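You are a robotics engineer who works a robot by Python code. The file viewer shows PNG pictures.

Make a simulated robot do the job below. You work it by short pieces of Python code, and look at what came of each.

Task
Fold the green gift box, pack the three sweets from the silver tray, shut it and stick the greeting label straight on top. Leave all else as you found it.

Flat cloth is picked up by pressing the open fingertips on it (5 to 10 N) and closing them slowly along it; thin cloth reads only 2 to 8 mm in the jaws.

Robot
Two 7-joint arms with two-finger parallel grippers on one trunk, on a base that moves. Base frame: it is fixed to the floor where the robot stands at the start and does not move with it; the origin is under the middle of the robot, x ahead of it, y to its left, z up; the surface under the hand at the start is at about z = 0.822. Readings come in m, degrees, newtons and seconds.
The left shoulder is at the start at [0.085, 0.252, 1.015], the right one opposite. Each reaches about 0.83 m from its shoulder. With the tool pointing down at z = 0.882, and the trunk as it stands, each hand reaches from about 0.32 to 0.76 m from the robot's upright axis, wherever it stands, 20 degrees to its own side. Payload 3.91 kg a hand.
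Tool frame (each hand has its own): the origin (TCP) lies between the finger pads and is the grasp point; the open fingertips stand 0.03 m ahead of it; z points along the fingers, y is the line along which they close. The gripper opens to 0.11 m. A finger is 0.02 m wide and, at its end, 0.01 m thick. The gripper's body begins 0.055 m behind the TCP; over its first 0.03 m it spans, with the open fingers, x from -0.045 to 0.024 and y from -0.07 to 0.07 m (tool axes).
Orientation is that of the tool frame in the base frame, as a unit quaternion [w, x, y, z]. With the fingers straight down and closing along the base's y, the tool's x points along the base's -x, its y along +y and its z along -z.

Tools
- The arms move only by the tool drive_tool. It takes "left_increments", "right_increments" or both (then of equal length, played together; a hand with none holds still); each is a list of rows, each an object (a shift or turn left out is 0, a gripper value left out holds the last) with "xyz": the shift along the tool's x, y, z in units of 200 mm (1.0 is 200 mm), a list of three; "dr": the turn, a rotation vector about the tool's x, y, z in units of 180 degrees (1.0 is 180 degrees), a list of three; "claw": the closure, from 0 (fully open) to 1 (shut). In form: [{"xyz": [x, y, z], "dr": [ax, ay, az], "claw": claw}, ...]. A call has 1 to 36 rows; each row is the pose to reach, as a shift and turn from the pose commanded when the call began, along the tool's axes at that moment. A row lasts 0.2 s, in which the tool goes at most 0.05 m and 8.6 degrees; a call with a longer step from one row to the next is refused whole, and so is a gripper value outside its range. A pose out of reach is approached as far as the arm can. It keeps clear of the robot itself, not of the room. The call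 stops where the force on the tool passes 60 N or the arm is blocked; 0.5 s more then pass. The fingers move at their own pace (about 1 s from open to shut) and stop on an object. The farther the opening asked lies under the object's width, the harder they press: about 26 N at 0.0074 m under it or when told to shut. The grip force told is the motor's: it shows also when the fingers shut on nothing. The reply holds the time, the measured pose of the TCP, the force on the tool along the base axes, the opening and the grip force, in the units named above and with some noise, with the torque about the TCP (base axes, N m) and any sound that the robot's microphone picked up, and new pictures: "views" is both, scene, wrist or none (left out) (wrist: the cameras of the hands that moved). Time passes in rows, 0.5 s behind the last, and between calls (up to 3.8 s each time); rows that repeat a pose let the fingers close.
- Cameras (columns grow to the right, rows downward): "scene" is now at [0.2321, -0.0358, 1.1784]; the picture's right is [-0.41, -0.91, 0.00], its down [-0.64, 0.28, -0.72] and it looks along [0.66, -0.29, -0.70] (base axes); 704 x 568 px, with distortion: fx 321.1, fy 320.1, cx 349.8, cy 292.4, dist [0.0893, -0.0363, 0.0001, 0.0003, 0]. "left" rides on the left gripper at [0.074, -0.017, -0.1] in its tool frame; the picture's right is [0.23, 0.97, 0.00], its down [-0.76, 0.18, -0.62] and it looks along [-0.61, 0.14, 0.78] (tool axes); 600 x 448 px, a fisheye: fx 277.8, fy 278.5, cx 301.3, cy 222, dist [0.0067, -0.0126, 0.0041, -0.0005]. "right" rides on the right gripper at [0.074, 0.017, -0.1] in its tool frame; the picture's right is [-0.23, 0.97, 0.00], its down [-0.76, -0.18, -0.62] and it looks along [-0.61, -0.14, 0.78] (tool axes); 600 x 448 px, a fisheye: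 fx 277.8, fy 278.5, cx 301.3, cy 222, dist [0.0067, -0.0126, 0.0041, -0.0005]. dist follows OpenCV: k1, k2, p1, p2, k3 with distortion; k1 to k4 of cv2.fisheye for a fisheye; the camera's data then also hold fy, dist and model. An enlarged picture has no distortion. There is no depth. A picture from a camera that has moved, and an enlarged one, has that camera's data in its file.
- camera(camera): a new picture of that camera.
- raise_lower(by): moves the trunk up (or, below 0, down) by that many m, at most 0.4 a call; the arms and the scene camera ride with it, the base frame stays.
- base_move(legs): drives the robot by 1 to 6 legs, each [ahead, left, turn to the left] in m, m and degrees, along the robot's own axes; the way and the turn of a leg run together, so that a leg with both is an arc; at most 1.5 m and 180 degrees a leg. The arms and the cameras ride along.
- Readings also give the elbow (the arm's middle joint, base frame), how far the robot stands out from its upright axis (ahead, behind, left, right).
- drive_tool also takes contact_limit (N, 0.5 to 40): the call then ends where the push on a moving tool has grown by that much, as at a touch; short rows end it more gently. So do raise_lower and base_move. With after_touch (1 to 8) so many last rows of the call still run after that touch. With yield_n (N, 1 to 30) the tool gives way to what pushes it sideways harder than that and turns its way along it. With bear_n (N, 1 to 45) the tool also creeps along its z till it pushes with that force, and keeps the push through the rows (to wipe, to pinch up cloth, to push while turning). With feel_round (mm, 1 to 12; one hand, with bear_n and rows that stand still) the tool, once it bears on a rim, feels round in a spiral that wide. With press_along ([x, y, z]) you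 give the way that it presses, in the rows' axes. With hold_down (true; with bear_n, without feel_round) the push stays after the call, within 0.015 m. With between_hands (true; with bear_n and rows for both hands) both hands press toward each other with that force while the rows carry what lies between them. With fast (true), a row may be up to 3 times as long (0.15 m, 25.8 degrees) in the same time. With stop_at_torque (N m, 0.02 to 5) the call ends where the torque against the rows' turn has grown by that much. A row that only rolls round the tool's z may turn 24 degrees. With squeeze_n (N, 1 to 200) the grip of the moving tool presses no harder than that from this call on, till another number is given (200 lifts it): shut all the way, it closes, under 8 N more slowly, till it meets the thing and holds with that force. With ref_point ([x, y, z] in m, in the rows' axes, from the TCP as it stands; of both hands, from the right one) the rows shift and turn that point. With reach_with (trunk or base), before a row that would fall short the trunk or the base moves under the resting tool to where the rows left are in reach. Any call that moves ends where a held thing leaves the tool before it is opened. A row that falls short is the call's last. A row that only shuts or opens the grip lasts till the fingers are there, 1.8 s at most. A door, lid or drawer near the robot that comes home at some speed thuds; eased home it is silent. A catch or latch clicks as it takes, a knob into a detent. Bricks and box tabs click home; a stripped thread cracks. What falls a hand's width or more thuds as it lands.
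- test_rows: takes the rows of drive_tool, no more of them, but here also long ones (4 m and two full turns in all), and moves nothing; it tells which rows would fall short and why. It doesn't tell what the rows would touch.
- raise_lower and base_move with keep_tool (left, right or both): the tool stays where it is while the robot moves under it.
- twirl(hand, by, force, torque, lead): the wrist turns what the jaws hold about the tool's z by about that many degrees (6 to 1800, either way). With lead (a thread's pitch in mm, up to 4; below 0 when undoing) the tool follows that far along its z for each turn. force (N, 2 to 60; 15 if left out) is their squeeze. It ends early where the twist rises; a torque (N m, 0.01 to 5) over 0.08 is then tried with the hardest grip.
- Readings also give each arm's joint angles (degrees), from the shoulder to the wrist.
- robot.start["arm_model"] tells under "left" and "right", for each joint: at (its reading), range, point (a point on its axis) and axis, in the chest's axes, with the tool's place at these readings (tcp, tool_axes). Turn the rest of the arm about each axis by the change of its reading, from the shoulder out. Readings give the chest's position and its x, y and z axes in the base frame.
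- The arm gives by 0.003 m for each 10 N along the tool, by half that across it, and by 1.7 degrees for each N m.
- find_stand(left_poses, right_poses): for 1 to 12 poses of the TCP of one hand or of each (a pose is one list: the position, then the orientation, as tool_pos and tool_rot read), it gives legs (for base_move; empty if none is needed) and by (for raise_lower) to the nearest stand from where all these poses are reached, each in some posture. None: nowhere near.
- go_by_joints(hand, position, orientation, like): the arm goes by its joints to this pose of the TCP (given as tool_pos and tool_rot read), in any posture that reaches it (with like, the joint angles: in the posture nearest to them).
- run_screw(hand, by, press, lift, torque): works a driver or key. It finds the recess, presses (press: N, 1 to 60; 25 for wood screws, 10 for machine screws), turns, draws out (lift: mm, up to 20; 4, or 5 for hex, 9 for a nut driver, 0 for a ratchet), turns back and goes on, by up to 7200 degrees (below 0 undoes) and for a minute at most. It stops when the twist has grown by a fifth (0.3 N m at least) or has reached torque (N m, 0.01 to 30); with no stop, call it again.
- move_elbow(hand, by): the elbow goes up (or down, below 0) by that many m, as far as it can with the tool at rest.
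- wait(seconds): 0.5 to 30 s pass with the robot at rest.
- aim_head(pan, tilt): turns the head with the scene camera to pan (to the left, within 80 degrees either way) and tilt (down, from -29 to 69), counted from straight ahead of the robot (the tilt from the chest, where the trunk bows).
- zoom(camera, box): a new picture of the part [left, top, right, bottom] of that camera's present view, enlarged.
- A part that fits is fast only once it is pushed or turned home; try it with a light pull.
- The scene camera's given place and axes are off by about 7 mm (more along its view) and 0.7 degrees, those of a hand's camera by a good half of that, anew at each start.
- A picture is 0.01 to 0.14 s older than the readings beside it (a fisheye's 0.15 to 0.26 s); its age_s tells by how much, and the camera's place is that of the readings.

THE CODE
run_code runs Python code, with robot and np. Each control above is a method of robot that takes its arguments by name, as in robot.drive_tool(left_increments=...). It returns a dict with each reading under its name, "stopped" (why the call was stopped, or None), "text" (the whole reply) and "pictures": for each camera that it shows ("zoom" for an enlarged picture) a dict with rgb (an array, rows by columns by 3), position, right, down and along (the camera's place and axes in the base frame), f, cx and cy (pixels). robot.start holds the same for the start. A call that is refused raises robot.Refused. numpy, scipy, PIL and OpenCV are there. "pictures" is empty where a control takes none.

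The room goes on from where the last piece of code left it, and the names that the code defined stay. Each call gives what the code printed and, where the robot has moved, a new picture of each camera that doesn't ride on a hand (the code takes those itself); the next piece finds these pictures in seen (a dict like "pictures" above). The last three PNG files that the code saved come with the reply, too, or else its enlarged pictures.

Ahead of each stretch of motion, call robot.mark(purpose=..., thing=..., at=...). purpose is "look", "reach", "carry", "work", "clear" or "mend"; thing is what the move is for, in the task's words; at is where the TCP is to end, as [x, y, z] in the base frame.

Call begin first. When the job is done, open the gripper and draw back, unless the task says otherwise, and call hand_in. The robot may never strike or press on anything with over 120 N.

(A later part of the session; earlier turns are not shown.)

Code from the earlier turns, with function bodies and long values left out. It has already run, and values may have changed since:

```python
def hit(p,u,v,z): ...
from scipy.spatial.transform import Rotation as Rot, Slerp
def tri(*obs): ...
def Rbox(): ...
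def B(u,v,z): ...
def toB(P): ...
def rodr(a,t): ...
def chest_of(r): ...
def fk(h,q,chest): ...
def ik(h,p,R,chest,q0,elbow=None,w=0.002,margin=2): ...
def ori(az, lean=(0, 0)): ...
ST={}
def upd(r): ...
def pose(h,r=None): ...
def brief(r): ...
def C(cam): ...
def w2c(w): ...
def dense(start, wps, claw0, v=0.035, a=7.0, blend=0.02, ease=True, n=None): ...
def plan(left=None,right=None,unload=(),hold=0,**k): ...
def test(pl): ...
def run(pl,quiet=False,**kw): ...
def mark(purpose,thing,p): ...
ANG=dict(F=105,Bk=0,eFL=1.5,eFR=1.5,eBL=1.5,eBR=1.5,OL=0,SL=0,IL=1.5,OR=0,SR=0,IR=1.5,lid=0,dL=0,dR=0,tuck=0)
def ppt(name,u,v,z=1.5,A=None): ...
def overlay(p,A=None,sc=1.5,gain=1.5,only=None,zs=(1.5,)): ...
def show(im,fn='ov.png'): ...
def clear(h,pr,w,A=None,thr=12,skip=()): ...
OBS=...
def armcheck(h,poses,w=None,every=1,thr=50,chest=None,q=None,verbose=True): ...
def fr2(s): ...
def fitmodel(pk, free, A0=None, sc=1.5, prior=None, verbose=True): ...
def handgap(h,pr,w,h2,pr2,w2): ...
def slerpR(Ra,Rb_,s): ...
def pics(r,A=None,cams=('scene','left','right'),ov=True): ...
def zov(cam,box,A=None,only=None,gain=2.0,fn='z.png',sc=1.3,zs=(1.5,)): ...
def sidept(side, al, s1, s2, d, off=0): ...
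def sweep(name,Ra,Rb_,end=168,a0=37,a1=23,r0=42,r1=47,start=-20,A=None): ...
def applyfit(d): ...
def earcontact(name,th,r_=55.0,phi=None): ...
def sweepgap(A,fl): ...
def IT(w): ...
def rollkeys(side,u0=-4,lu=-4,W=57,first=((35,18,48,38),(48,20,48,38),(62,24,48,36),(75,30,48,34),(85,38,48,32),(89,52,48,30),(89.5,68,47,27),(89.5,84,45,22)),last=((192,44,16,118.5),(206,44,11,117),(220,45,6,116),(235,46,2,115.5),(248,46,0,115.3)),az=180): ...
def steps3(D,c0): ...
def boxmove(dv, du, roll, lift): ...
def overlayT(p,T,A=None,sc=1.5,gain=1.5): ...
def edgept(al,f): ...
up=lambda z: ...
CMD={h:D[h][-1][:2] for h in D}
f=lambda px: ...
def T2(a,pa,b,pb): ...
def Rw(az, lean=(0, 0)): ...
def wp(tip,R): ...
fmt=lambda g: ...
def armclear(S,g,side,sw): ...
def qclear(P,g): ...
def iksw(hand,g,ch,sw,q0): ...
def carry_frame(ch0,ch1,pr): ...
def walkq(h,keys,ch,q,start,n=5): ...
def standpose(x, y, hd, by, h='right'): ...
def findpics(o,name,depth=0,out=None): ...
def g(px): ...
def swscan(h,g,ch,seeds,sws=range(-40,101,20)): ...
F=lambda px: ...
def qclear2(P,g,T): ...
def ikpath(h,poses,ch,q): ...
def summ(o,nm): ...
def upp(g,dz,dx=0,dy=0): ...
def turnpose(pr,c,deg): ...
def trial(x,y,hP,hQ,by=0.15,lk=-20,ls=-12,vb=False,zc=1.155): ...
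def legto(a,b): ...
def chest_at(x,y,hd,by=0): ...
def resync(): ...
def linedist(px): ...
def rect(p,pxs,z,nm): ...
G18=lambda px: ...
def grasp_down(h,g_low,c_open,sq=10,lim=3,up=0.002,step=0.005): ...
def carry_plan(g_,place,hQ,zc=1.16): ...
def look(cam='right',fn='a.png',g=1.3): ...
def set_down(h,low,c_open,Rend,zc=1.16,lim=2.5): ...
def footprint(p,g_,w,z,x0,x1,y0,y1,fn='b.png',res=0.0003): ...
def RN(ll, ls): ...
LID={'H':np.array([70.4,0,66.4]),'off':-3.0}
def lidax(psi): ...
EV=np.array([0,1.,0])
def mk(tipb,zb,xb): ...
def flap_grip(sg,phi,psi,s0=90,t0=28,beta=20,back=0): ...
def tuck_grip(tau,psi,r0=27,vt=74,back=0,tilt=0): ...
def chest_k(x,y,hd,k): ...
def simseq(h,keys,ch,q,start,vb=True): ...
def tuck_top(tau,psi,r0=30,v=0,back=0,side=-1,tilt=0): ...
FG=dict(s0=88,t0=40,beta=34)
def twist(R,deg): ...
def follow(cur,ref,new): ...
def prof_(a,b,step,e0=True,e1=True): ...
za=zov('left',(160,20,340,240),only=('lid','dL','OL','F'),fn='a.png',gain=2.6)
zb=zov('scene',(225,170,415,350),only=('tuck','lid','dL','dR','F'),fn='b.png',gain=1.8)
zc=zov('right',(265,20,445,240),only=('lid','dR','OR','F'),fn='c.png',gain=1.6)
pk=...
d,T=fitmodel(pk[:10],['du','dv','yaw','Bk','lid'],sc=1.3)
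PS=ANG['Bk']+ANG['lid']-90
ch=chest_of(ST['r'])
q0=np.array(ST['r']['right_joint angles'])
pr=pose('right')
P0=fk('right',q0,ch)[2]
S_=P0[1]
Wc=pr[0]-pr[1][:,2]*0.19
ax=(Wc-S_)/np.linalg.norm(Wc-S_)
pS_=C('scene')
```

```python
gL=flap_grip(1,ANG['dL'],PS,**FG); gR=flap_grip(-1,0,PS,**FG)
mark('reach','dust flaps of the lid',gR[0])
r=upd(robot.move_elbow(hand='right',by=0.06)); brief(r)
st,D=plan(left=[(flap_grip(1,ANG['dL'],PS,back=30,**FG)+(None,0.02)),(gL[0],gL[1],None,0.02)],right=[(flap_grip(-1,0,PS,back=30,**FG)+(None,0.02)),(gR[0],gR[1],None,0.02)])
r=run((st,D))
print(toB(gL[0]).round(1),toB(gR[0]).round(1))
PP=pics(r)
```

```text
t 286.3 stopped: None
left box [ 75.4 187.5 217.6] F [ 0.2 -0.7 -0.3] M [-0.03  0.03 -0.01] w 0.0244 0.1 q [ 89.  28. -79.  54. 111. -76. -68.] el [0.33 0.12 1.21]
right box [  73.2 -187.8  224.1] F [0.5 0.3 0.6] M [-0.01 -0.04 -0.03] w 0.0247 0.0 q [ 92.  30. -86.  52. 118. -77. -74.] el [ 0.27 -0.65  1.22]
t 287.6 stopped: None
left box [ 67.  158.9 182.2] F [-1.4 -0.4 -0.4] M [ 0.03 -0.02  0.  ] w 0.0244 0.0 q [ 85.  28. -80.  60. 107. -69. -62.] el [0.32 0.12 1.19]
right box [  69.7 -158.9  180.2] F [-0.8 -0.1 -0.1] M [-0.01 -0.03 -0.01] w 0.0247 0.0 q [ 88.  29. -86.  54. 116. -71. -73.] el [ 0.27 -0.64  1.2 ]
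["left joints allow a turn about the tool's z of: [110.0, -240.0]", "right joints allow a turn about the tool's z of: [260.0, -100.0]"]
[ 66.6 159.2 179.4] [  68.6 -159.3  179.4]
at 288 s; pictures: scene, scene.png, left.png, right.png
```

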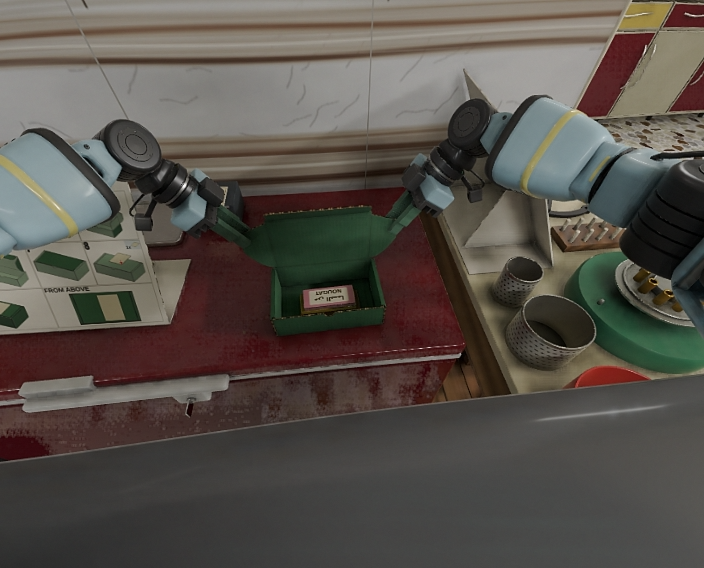

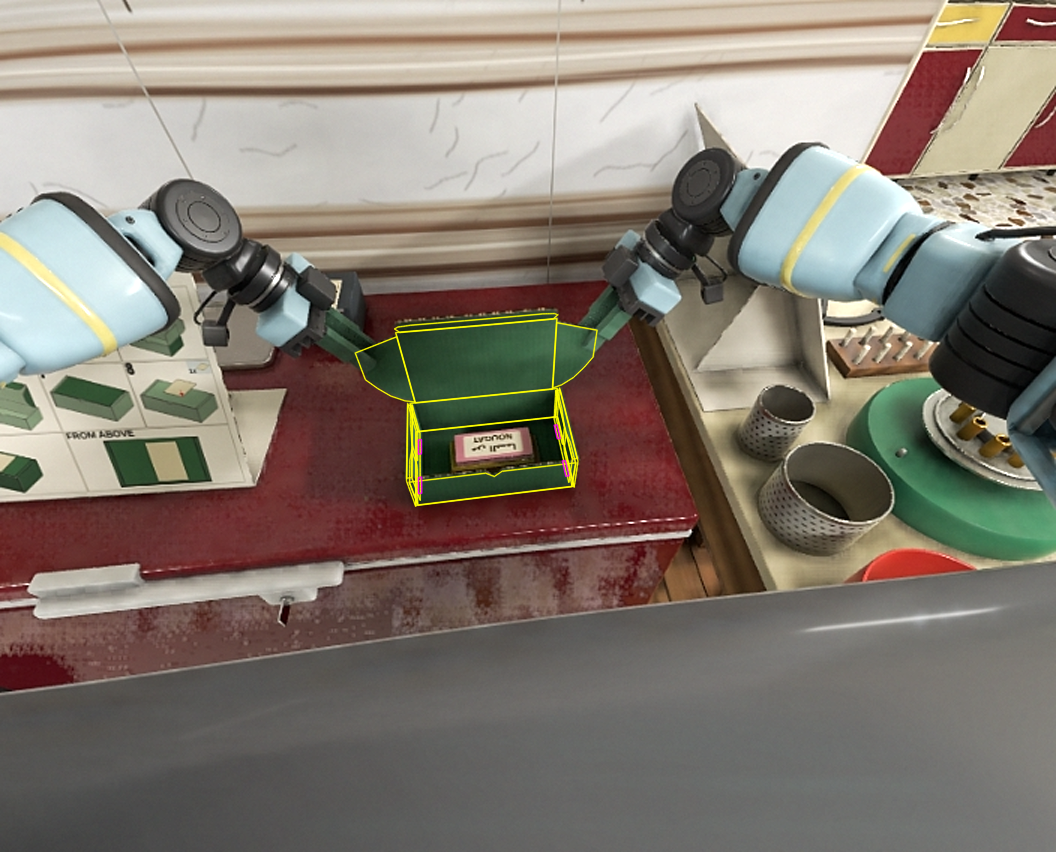

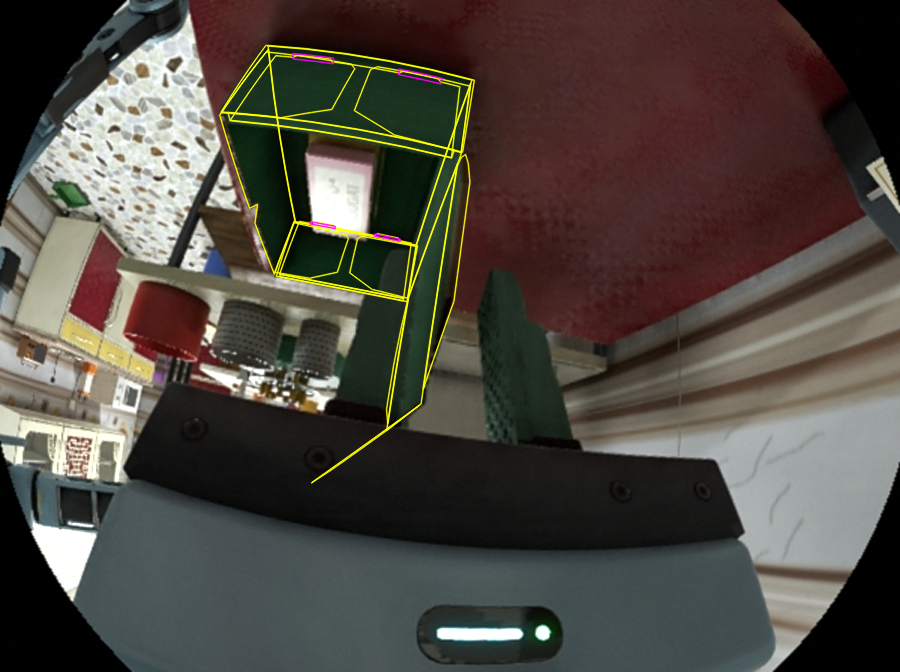

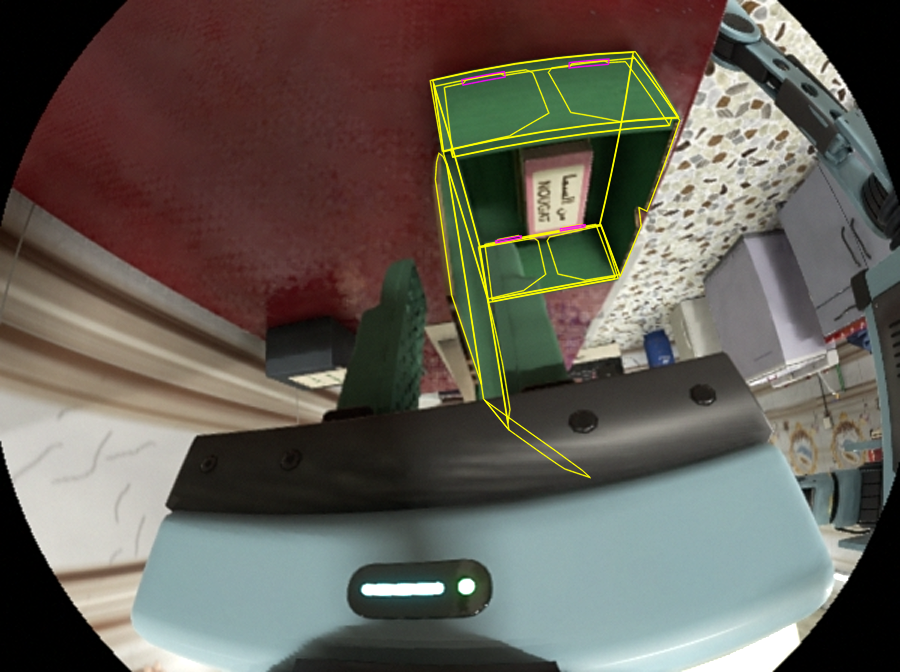

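```python
st={h:pose(h) for h in ('left','right')}; SG={'left':1,'right':-1}; PH0={'left':ANG['dL'],'right':0.0}
REF={h:flap_grip(SG[h],PH0[h],PS,**FG) for h in st}; CUR0=dict(st)
def flap_pose2(h,phi,psi,dz=0,back=0):
    p_,R_=follow(CUR0[h],REF[h],flap_grip(SG[h],phi,psi,back=back,**FG)); return (p_+[0,0,dz/1000],R_)
S_=prof_(0,1,7.0/96)
D={h:[st[h]+(1.0,)]+[flap_pose2(h,PH0[h]+(96-PH0[h])*s,PS,dz=0.5*s)+(1.0,) for s in S_] for h in st}
test((st,D))
for h in st: armcheck(h,D[h],w=3,every=5,thr=40)
print([handgap('left',a,3,'right',b_,3) for a,b_ in zip(D['left'],D['right'])][-2:])
```

```text
16 rows: every row is in reach
0 [ 85.  28. -80.  60. 107. -69. -62.] err 0.000 0.0 el [0.32 0.12 1.19] {'box:f-': -3}
5 [ 86.  38. -86.  87.  86. -52. -10.] err 0.000 0.0 el [0.3  0.18 1.19] {'box:f+': 0}
10 [ 85.  35. -87. 100.  53. -63.  49.] err 0.000 0.0 el [0.31 0.16 1.18] {'box:f+': 14}
15 [ 84.  23. -86.  97.  43. -84.  82.] err 0.000 0.0 el [0.33 0.09 1.17] {'box:f-': 21}
0 [ 88.  29. -86.  54. 116. -71. -73.] err 0.000 0.0 el [ 0.27 -0.64  1.2 ] {'box:f+': -3}
5 [ 91.  41. -94.  85.  97. -48. -21.] err 0.000 0.0 el [ 0.23 -0.7   1.21] {'box:f-': -1}
10 [ 91.  40. -96. 101.  58. -55.  46.] err 0.000 0.0 el [ 0.24 -0.7   1.22] {'box:f-': 15}
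15 [ 90.  29. -94. 100.  47. -77.  83.] err 0.000 0.0 el [ 0.27 -0.64  1.2 ] {'box:f+': 22}
[('body', 89, 78), ('body', 77, 62)]
at 288 s; pictures: scene
```

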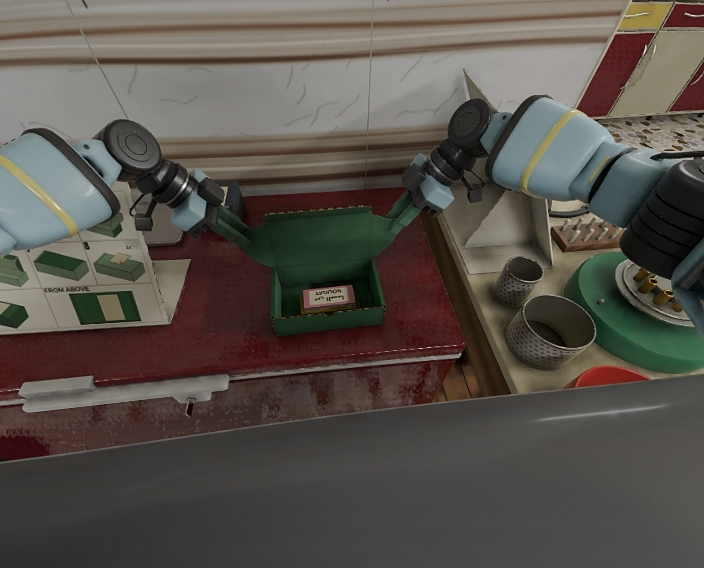

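```python
mark('work','dust flaps of the lid',D['right'][-1][0])
r=run((st,D),squeeze_n=200)
for h in st: CMD[h]=D[h][-1][:2]; print(h,toB(CMD[h][0]).round(1))
ANG['dL']=96; ANG['dR']=96
PP=pics(r)
```

```text
t 291.6 stopped: None
left box [ 12.7  96.3 182.6] F [ 0.3 -2.3 -0.3] M [ 0.02  0.07 -0.22] w 0.0021 25.4 q [ 86.  23. -90.  96.  44. -82.  84.] el [0.33 0.09 1.18]
right box [ 12.2 -96.  178.8] F [-0.1  3.1  0.2] M [-0.04  0.06  0.24] w 0.0019 25.8 q [  94.   28. -101.   99.   49.  -73.   87.] el [ 0.28 -0.64  1.23]
["left joints allow a turn about the tool's z of: [280.0, -140.0]", "right joints allow a turn about the tool's z of: [150.0, -280.0]"]
left [ 12.5  96.9 182.9]
right [ 12.4 -97.7 180.9]
at 292 s; pictures: scene, scene.png, left.png, right.png
```

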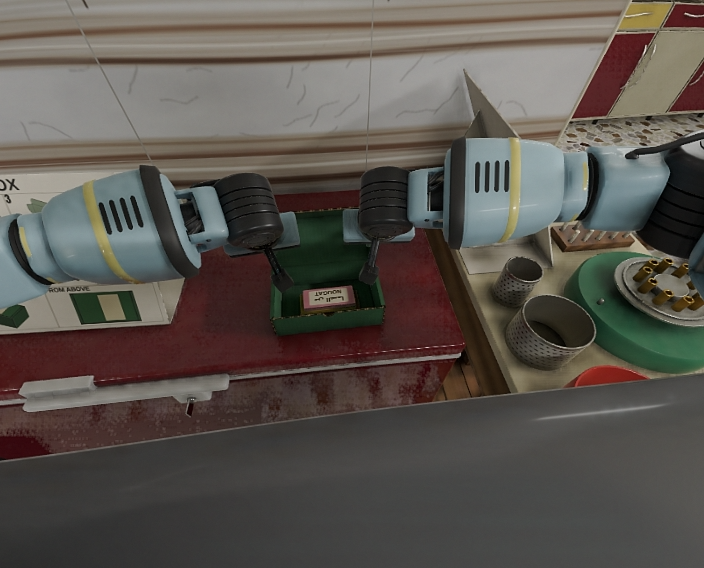

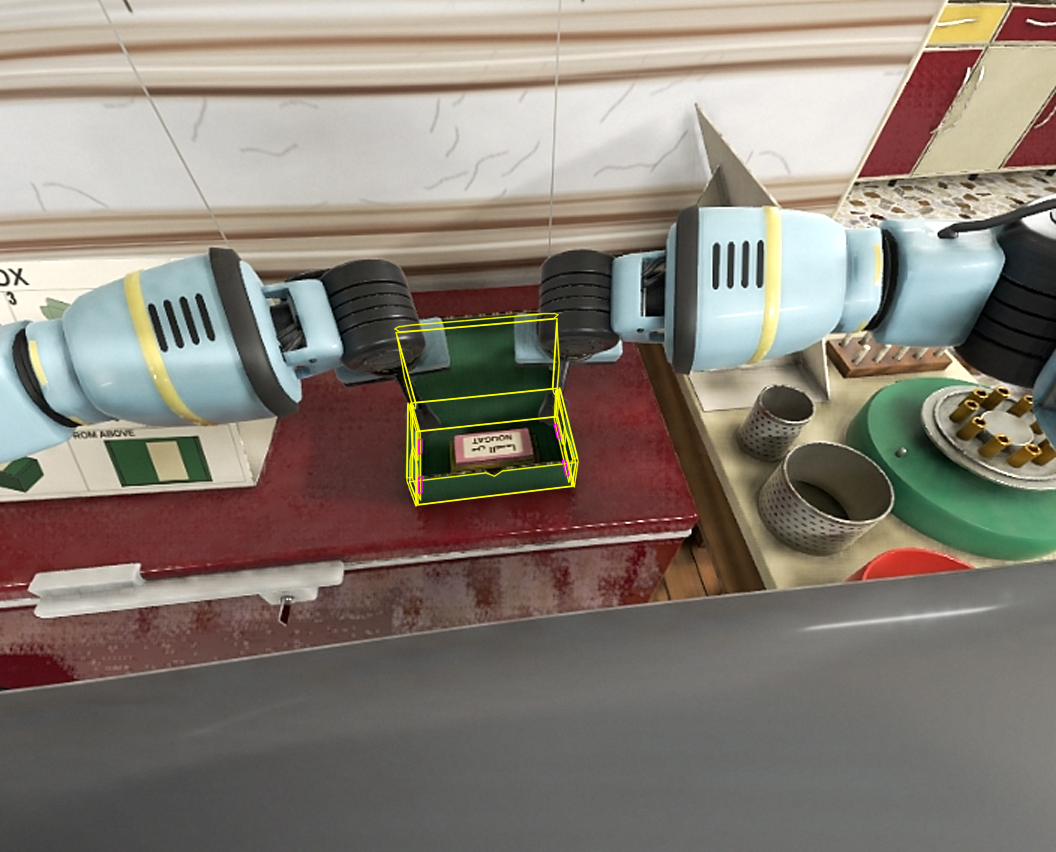

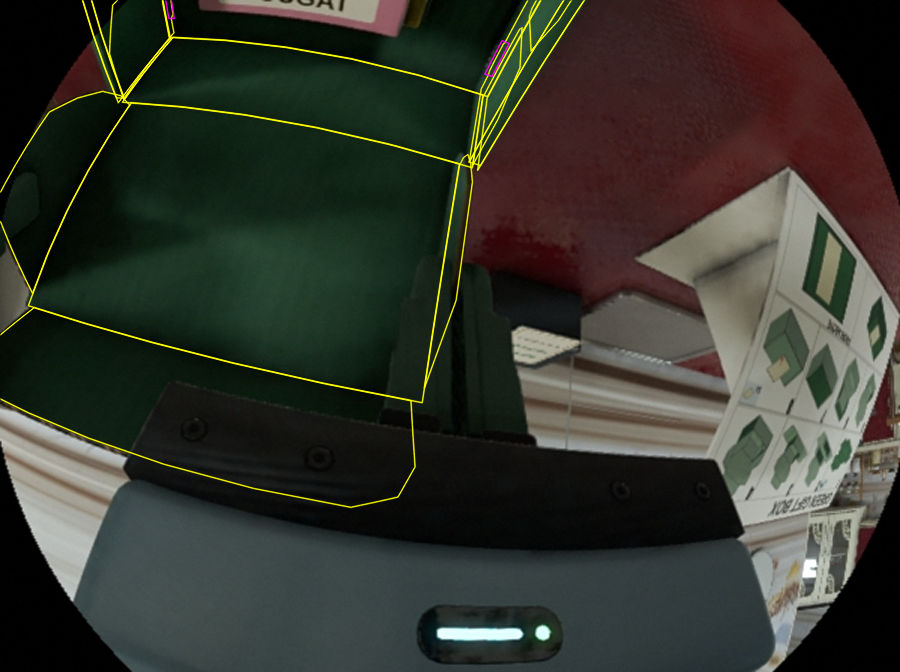

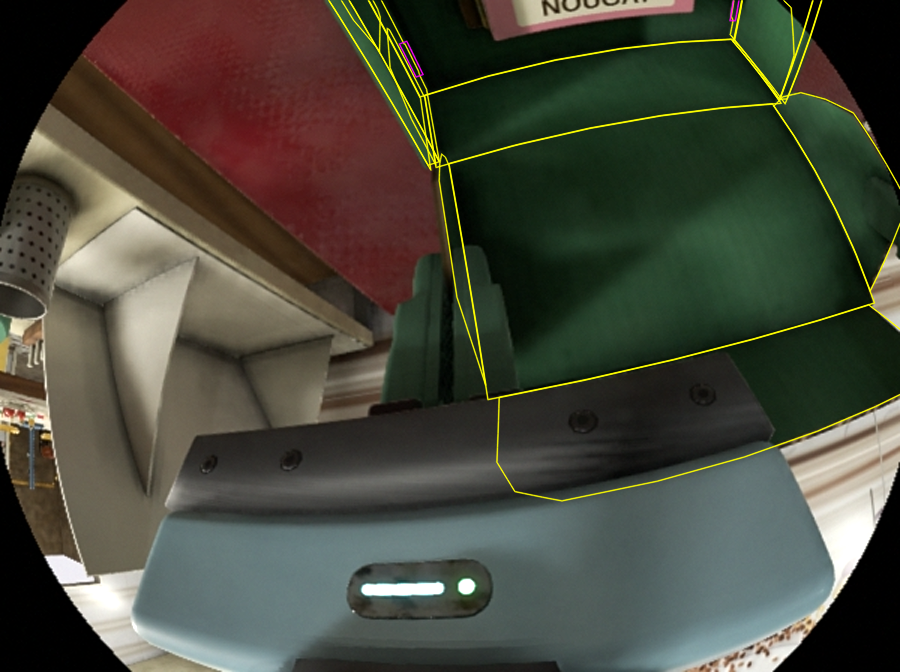

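```python
st={h:CMD[h] for h in st}
S_=prof_(PS,46,5.5)
D={h:[flap_pose2(h,96,a,dz=0.5)+(1.0,) for a in S_] for h in st}
test((st,D))
for h in st:
    armcheck(h,D[h],w=3,every=5,thr=45)
    print(clear(h,D[h][-1],3,{'lid':46+90-ANG['Bk'],'tuck':47},thr=25,skip=('dL','dR')))
mark('work','lid of the gift box',D['right'][-1][0])
r=run((st,D))
for h in st: CMD[h]=D[h][-1][:2]; print(h,toB(CMD[h][0]).round(1))
ANG['lid']=46+90-ANG['Bk']; ANG['tuck']=47
PP=pics(r)
```

```text
10 rows: every row is in reach
0 [ 86.  23. -91.  99.  41. -82.  86.] err 0.000 0.0 el [0.33 0.1  1.18] {'box:f-': 26}
5 [  77.   24. -103.  110.    2.  -89.  107.] err 0.000 0.0 el [0.31 0.1  1.13] {}
9 [  71.   21. -112.  104.  -23.  -95.  117.] err 0.000 0.0 el [0.3  0.09 1.09] {'box:f+': 24}
{'tuck:body': 15.0, 'OL:f+': 22.9, 'SL:f+': 22.6, 'IL:f+': 22.7}
0 [  94.   29. -102.  102.   45.  -73.   89.] err 0.000 0.0 el [ 0.27 -0.64  1.22] {'box:f+': 26}
5 [  84.   30. -111.  113.    3.  -84.  112.] err 0.000 0.0 el [ 0.26 -0.65  1.17] {}
9 [  75.   26. -119.  107.  -22.  -92.  123.] err 0.000 0.0 el [ 0.25 -0.63  1.12] {'box:f-': 22}
{'tuck:body': 15.0, 'OR:f-': 21.5, 'SR:f-': 21.3, 'IR:f-': 21.5}
t 294.0 stopped: None
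left box [-52.8  95.9 107.4] F [ 0.2 -2.3  0.2] M [ 0.12 -0.08 -0.23] w 0.0021 26.0 q [  71.   20. -113.  104.  -22.  -95.  118.] el [0.3  0.09 1.09]
right box [-52.9 -96.9 105.2] F [2.5 3.8 1.8] M [-0.23 -0.07  0.15] w 0.0019 26.1 q [  76.   25. -120.  107.  -22.  -93.  124.] el [ 0.26 -0.62  1.12]
["left joints allow a turn about the tool's z of: [320.0, -100.0]", "right joints allow a turn about the tool's z of: [110.0, -320.0]"]
left [-53.9  96.9 107. ]
right [-52.6 -97.7 105.5]
at 294 s; pictures: scene, scene.png, left.png, right.png
```

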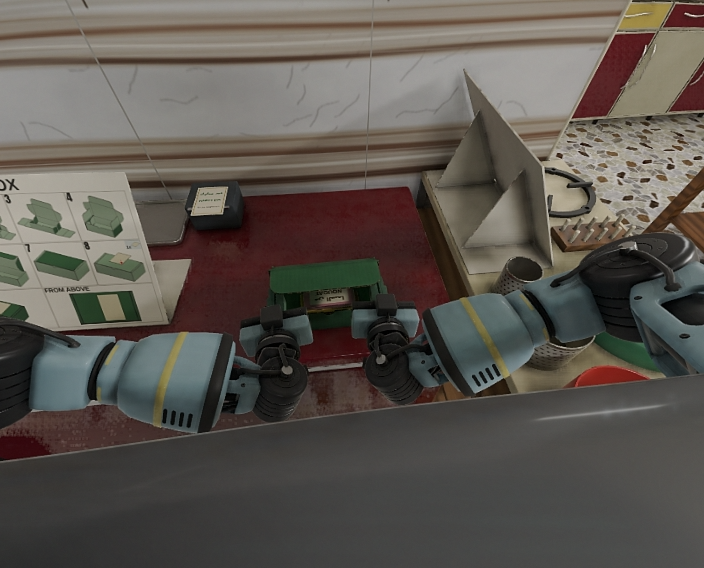

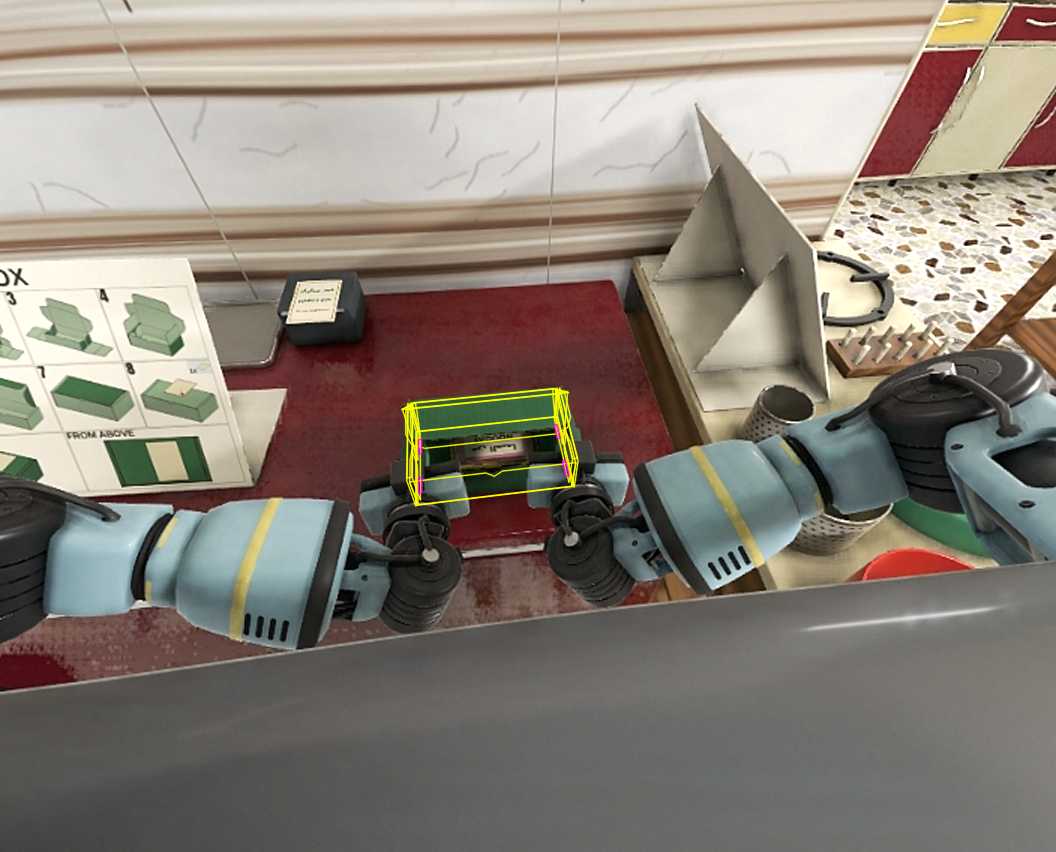

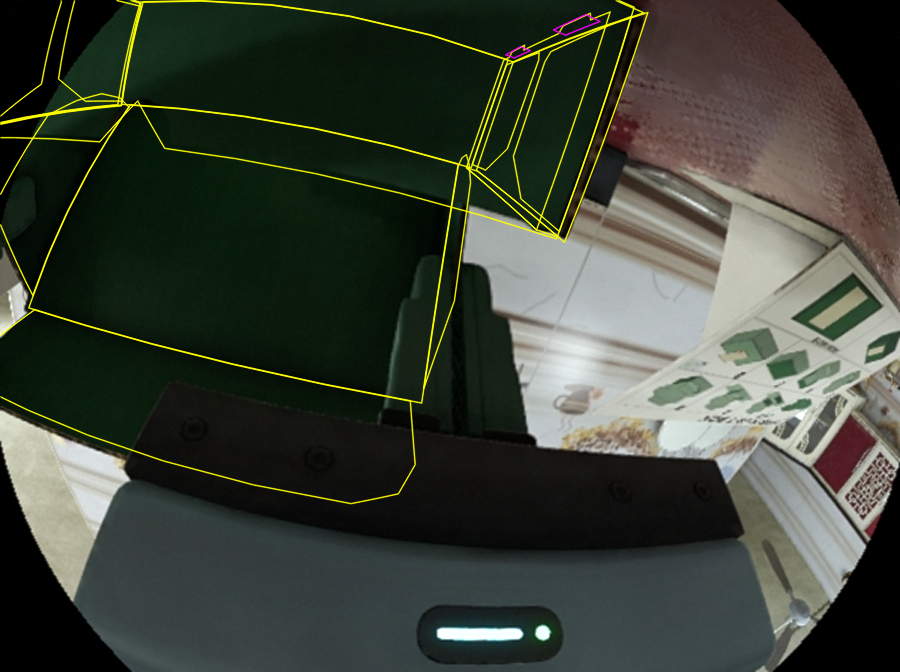

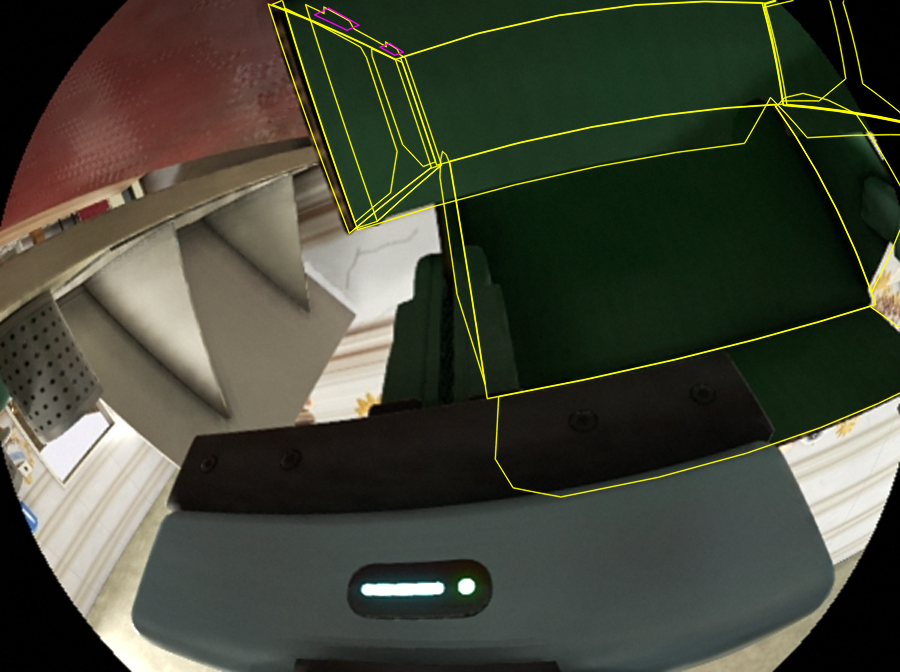

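```python
def nrm(al): a=np.radians(al); return np.array([np.cos(a),0,np.sin(a)])
def drc(al): a=np.radians(al); return np.array([-np.sin(a),0,np.cos(a)])
def tip_on(org,al,r_,v,R,gap=0):
    # closed fingertips (rounded box 20 x 20, r=4) touching the outer face of a panel that leaves org at angle al
    Rb_=Rbox().T@R; n=nrm(al)
    sup=min(n@(Rb_@np.array([x,y,-4.])) for x in (-6,6) for y in (-6,6))-4
    return wp(B(*(org+drc(al)*r_+EV*v+n*(1.5+gap-sup))),R)
def top_pose(psi,s=62,v=-22,gap=0,R=None):
    return tip_on(LID['H'],psi,s,v,RTOP if R is None else R,gap)
def push_pose(psi,tau,r_=42,v=0,gap=0,R=None):
    return tip_on(LID['H']+130.5*drc(psi),psi+tau,r_,v,RPUSH if R is None else R,gap)
RTOP=ori(180,(-6,-8)); RPUSH=ori(180,(-68,0))
RPUSH=Rot.from_rotvec([0,0,np.radians(-10)]).as_matrix()@RPUSH
for ps,ta,r_,g in [(46,47,42,15),(54,47,42,0),(55,75,42,0),(57,108,42,0),(63,108,41,0),(68,106,35,0)]:
    a=top_pose(ps); b_=push_pose(ps,ta,r_,gap=g); A={'lid':ps+90-ANG['Bk'],'tuck':ta,'dL':89,'dR':89}
    print(ps,ta,toB(a[0]).round(),toB(b_[0]).round(),handgap('left',b_,0,'right',a,0),clear('right',a,0,A,thr=20),clear('left',b_,0,A,thr=20))
cur=CMD['right']; bd=-cur[1][:,2]
tg=top_pose(46,gap=3)
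wps=[(cur[0]+bd*0.04,cur[1],None,0.02),(B(-100,-135,135),slerpR(cur[1],RTOP,0.15)),(B(-75,-130,200),slerpR(cur[1],RTOP,0.55)),(B(0,-60,215),slerpR(cur[1],RTOP,0.9)),(tg[0]+[0,0,0.025],RTOP),(tg[0],RTOP,None,0.015)]
DR=dense(cur,wps,w2c(14),v=0.04,a=8)
cl=[w2c(14)]*4+[1.0]*40
DR=[(cur[0],cur[1],w2c(14))]+[(p_,R_,c) for (p_,R_,_),c in zip(DR,cl)]
pl=({'right':cur},{'right':DR}); test(pl); armcheck('right',DR,every=3,thr=0)
A={'dL':95,'dR':89}
for pr in DR: print(toB(pr[0]).round(),clear('right',pr,14,A,thr=14),handgap('left',pose('left'),3,'right',pr,14))
```

```text
46 47 [ 26. -26. 145.] [-96.   5. 190.] ('F-', 32, 188) {'lid:f-': -1.5} {'tuck:f+': 13.7}
54 47 [ 19. -26. 138.] [-108.    5.  155.] ('cable', 60, 200) {'lid:f-': -1.3} {'tuck:f-': -1.2}
55 75 [ 18. -26. 137.] [-102.    5.  130.] ('cable', 61, 203) {'lid:f-': -1.3} {'tuck:f+': -1.1}
57 108 [ 17. -26. 136.] [-83.   5. 109.] ('cable', 58, 194) {'lid:f-': -1.1} {'tuck:f+': -0.6}
63 108 [ 13. -26. 130.] [-86.   5.  97.] ('f-', 62, 196) {'lid:f-': -0.8} {'F:f-': 10.6, 'tuck:f+': -0.7}
68 106 [ 10. -26. 124.] [-88.   5.  92.] ('f-', 61, 195) {'lid:f-': -0.6} {'F:f-': 5.4, 'tuck:f+': -0.3}
16 rows: every row is in reach
0 [  76.   25. -120.  107.  -22.  -93.  124.] err 0.000 0.0 el [ 0.25 -0.63  1.12] {}
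3 [  77.   30. -121.  118.  -20.  -97.  121.] err 0.000 0.0 el [ 0.24 -0.65  1.13] {}
6 [  92.   41. -113.  129.   14.  -79.  110.] err 0.000 0.0 el [ 0.23 -0.7   1.21] {}
9 [ 101.   36. -103.  113.   58.  -68.   87.] err 0.000 0.0 el [ 0.25 -0.68  1.26] {}
12 [ 96.  18. -96.  76.  86. -72.  59.] err 0.000 0.0 el [ 0.3  -0.58  1.23] {}
15 [ 92.  13. -96.  67.  87. -70.  54.] err 0.000 0.0 el [ 0.3  -0.56  1.21] {'box:cable': -3}
[-53. -98. 106.] {'dR:f-': -0.3} ('body', 75, 61)
[-62. -97. 107.] {'dR:f-': -0.3} ('body', 75, 61)
[-81. -97. 111.] {'dR:f-': 6.0} ('body', 77, 63)
[ -94. -111.  121.] {} ('body', 92, 82)
[ -97. -129.  137.] {} ('body', 114, 113)
[ -93. -134.  154.] {} ('body', 122, 134)
[ -86. -132.  171.] {} ('body', 127, 155)
[ -79. -131.  188.] {'tuck:f+': 13.9} ('body', 136, 180)
[ -66. -121.  200.] {} ('body', 142, 200)
[ -44. -101.  206.] {} ('wrist', 138, 215)
[-21. -80. 211.] {} ('body', 135, 233)
[  0. -58. 207.] {} ('body', 130, 249)
[ 19. -38. 186.] {} ('f-', 118, 249)
[ 28. -27. 165.] {'lid:f-': 12.6} ('f-', 104, 243)
[ 28. -26. 152.] {'lid:f-': 4.4} ('f-', 102, 236)
[ 28. -26. 147.] {'lid:f-': 0.8} ('body', 100, 233)
at 294 s; pictures: scene
```

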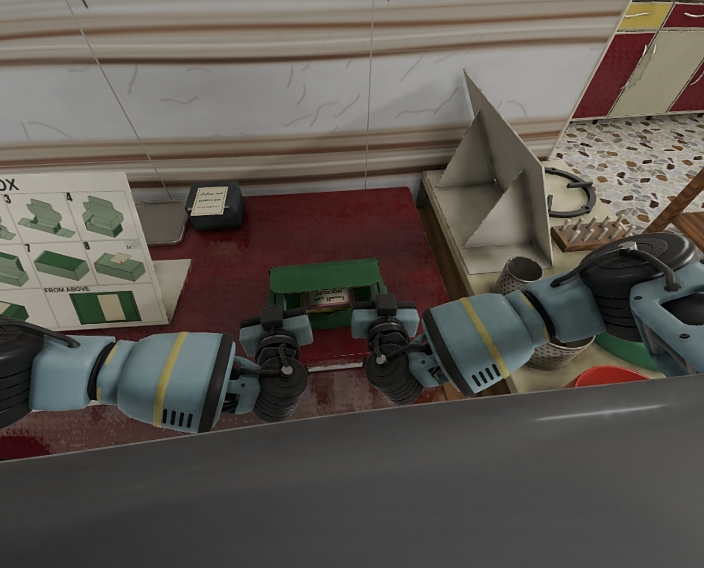

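```python
OBS.pop('box',None)
DR=[(p_,R_,w2c(18) if c<1 else 1.0) for p_,R_,c in DR]
mark('reach','top of the lid',tg[0])
r=run(({'right':cur},{'right':DR})); CMD['right']=DR[-1][:2]
ANG['dR']=89
PP=pics(r)
```

```text
t 298.2 stopped: None
left box [-52.8  96.4 107. ] F [0.5 0.3 2.6] M [ 0.08 -0.14 -0.05] w 0.0016 26.6 q [  71.   20. -113.  103.  -22.  -95.  118.] el [0.3  0.09 1.09]
right box [ 27.9 -26.4 145.3] F [ 1.5 -0.5  1.2] M [ 0.   -0.04 -0.02] w 0.0 20.5 q [  93.   13. -100.   67.   89.  -68.   54.] el [ 0.3  -0.56  1.22]
["right joints allow a turn about the tool's z of: [110.0, -220.0]"]
at 298 s; pictures: scene, scene.png, left.png, right.png
```

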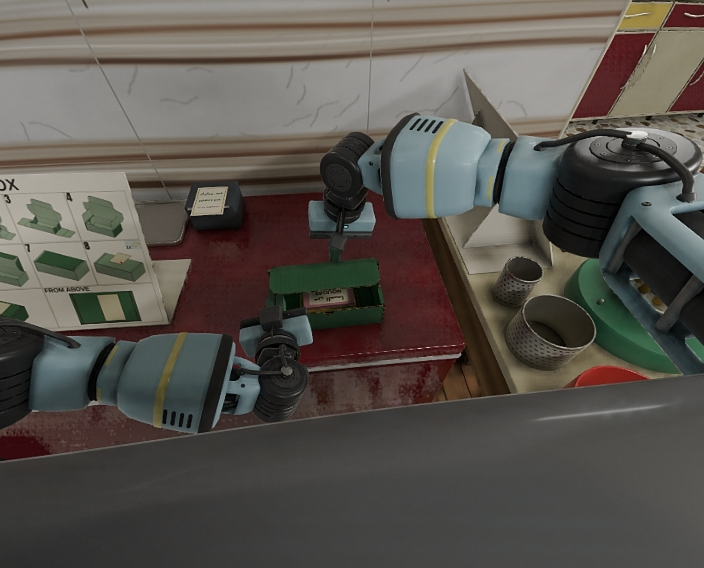

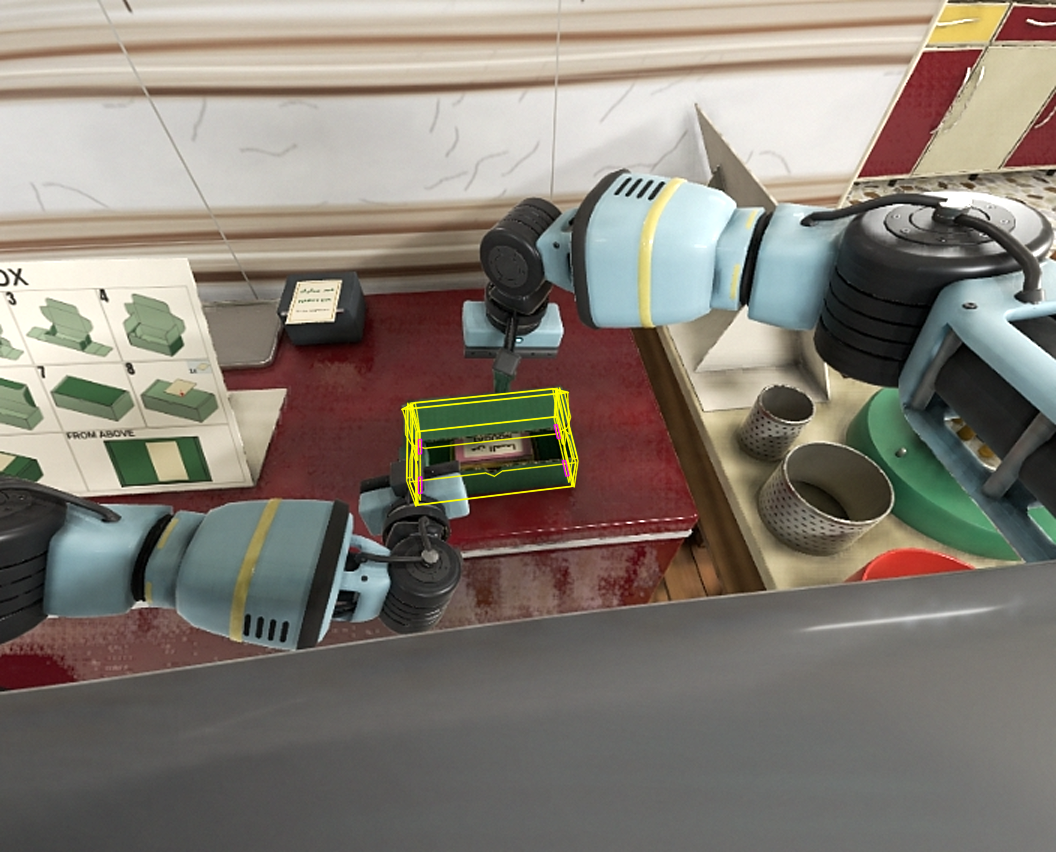

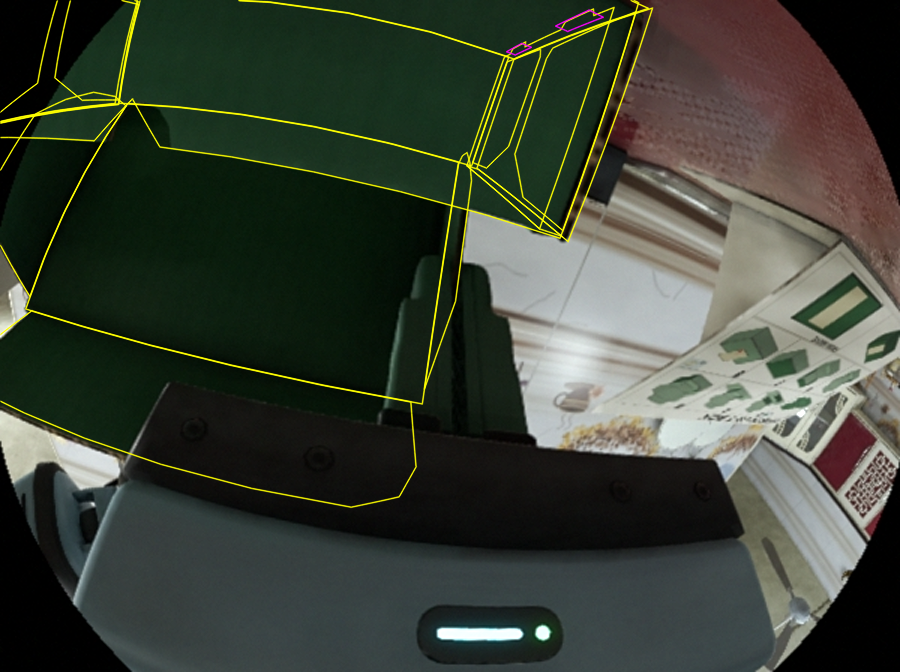

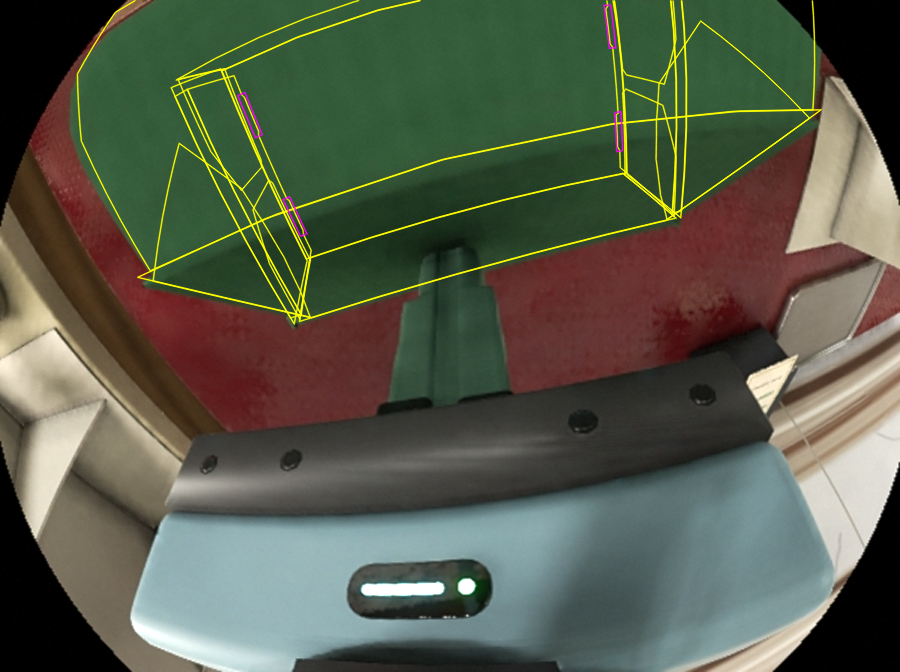

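```python
cur=CMD['left']; bd=-cur[1][:,2]
tg=push_pose(55,47,42,gap=12)
wps=[(cur[0]+bd*0.055,cur[1],None,0.025),(B(-146,62,132),slerpR(cur[1],RPUSH,0.4)),(B(-140,22,166),slerpR(cur[1],RPUSH,0.85)),(tg[0],RPUSH,None,0.02)]
DL=dense(cur,wps,w2c(18),v=0.035,a=8)
DL=[(cur[0],cur[1],w2c(18))]+[(p_,R_,w2c(18) if i<4 else 1.0) for i,(p_,R_,_) in enumerate(DL)]
psis=[46]*4+[47,49.5,52,54,55]; psis+=[55]*(len(DL)-len(psis))
DR=[CMD['right']+(1.0,)]*4+[top_pose(a,gap=g)+(1.0,) for a,g in zip(psis[4:],[2,1]+[0.5]*20)]
pl=({'left':cur,'right':CMD['right']},{'left':DL,'right':DR}); test(pl); armcheck('left',DL,every=3,thr=40)
for pr,a,b_ in zip(DL,psis,DR): print(a,toB(pr[0]).round(),clear('left',pr,18,{'lid':a+90-ANG['Bk'],'dL':89},thr=14),handgap('left',pr,3,'right',b_,0))
```

```text
10 rows: every row is in reach
0 [  71.   21. -113.  104.  -22.  -95.  118.] err 0.000 0.0 el [0.3  0.09 1.1 ] {}
3 [  69.   20. -115.  112.  -24. -105.  115.] err 0.000 0.0 el [0.29 0.08 1.09] {}
6 [  74.   16. -111.  121.  -13. -102.  105.] err 0.000 0.0 el [0.31 0.06 1.11] {}
9 [  76.   14. -107.  117.   -7.  -95.  102.] err 0.000 0.0 el [0.32 0.05 1.12] {}
46 [-54.  97. 107.] {'dL:f+': 0.9} ('body', 101, 234)
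46 [-65.  96. 109.] {'dL:f+': 0.9} ('body', 102, 241)
46 [-87.  95. 113.] {'dL:f+': 11.8} ('body', 107, 255)
46 [-109.   89.  119.] {} ('body', 115, 267)
47 [-131.   73.  127.] {} ('F-', 120, 273)
49.5 [-142.   52.  141.] {} ('f-', 99, 264)
52 [-140.   31.  158.] {} ('f-', 75, 242)
54 [-129.   16.  165.] {'tuck:f+': 12.4} ('f-', 61, 222)
55 [-117.    8.  164.] {'tuck:f+': 11.7} ('F-', 55, 207)
55 [-111.    5.  164.] {'tuck:f+': 10.0} ('F-', 53, 200)
at 298 s; pictures: scene
```

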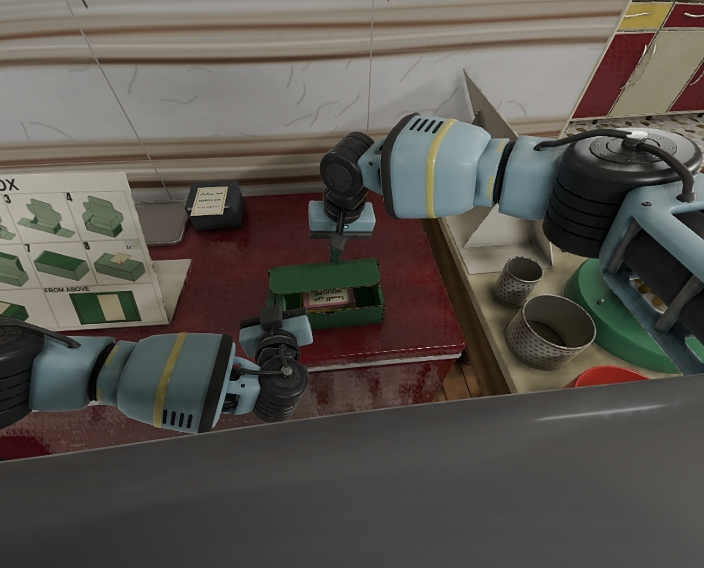

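```python
DL=[(p_+[0,0,0.003*min(1,max(0,(i-4)/3))],R_,c) for i,(p_,R_,c) in enumerate(DL)]
mark('reach','tuck flap of the lid',DL[-1][0])
r=run(({'left':cur,'right':CMD['right']},{'left':DL,'right':DR})); CMD['left']=DL[-1][:2]; CMD['right']=DR[-1][:2]
print(toB(CMD['left'][0]).round(1),toB(CMD['right'][0]).round(1))
ANG['dL']=89; ANG['lid']=54+90-ANG['Bk']
PP=pics(r)
```

```text
t 300.8 stopped: None
left box [-110.2    4.8  167.6] F [-0.2 -0.3  0. ] M [-0.02  0.01  0.01] w 0.0 20.3 q [  77.   14. -107.  117.   -6.  -95.  102.] el [0.32 0.05 1.12]
right box [ 18.2 -26.7 136.2] F [1.4 0.1 0.1] M [ 0.03  0.   -0.04] w 0.0 20.5 q [  93.   14. -101.   70.   88.  -67.   56.] el [ 0.3  -0.56  1.22]
["left joints allow a turn about the tool's z of: [150.0, -130.0]", "right joints allow a turn about the tool's z of: [110.0, -220.0]"]
[-111.3    4.8  166.9] [ 18.7 -26.2 137.8]
at 301 s; pictures: scene, scene.png, left.png, right.png
```

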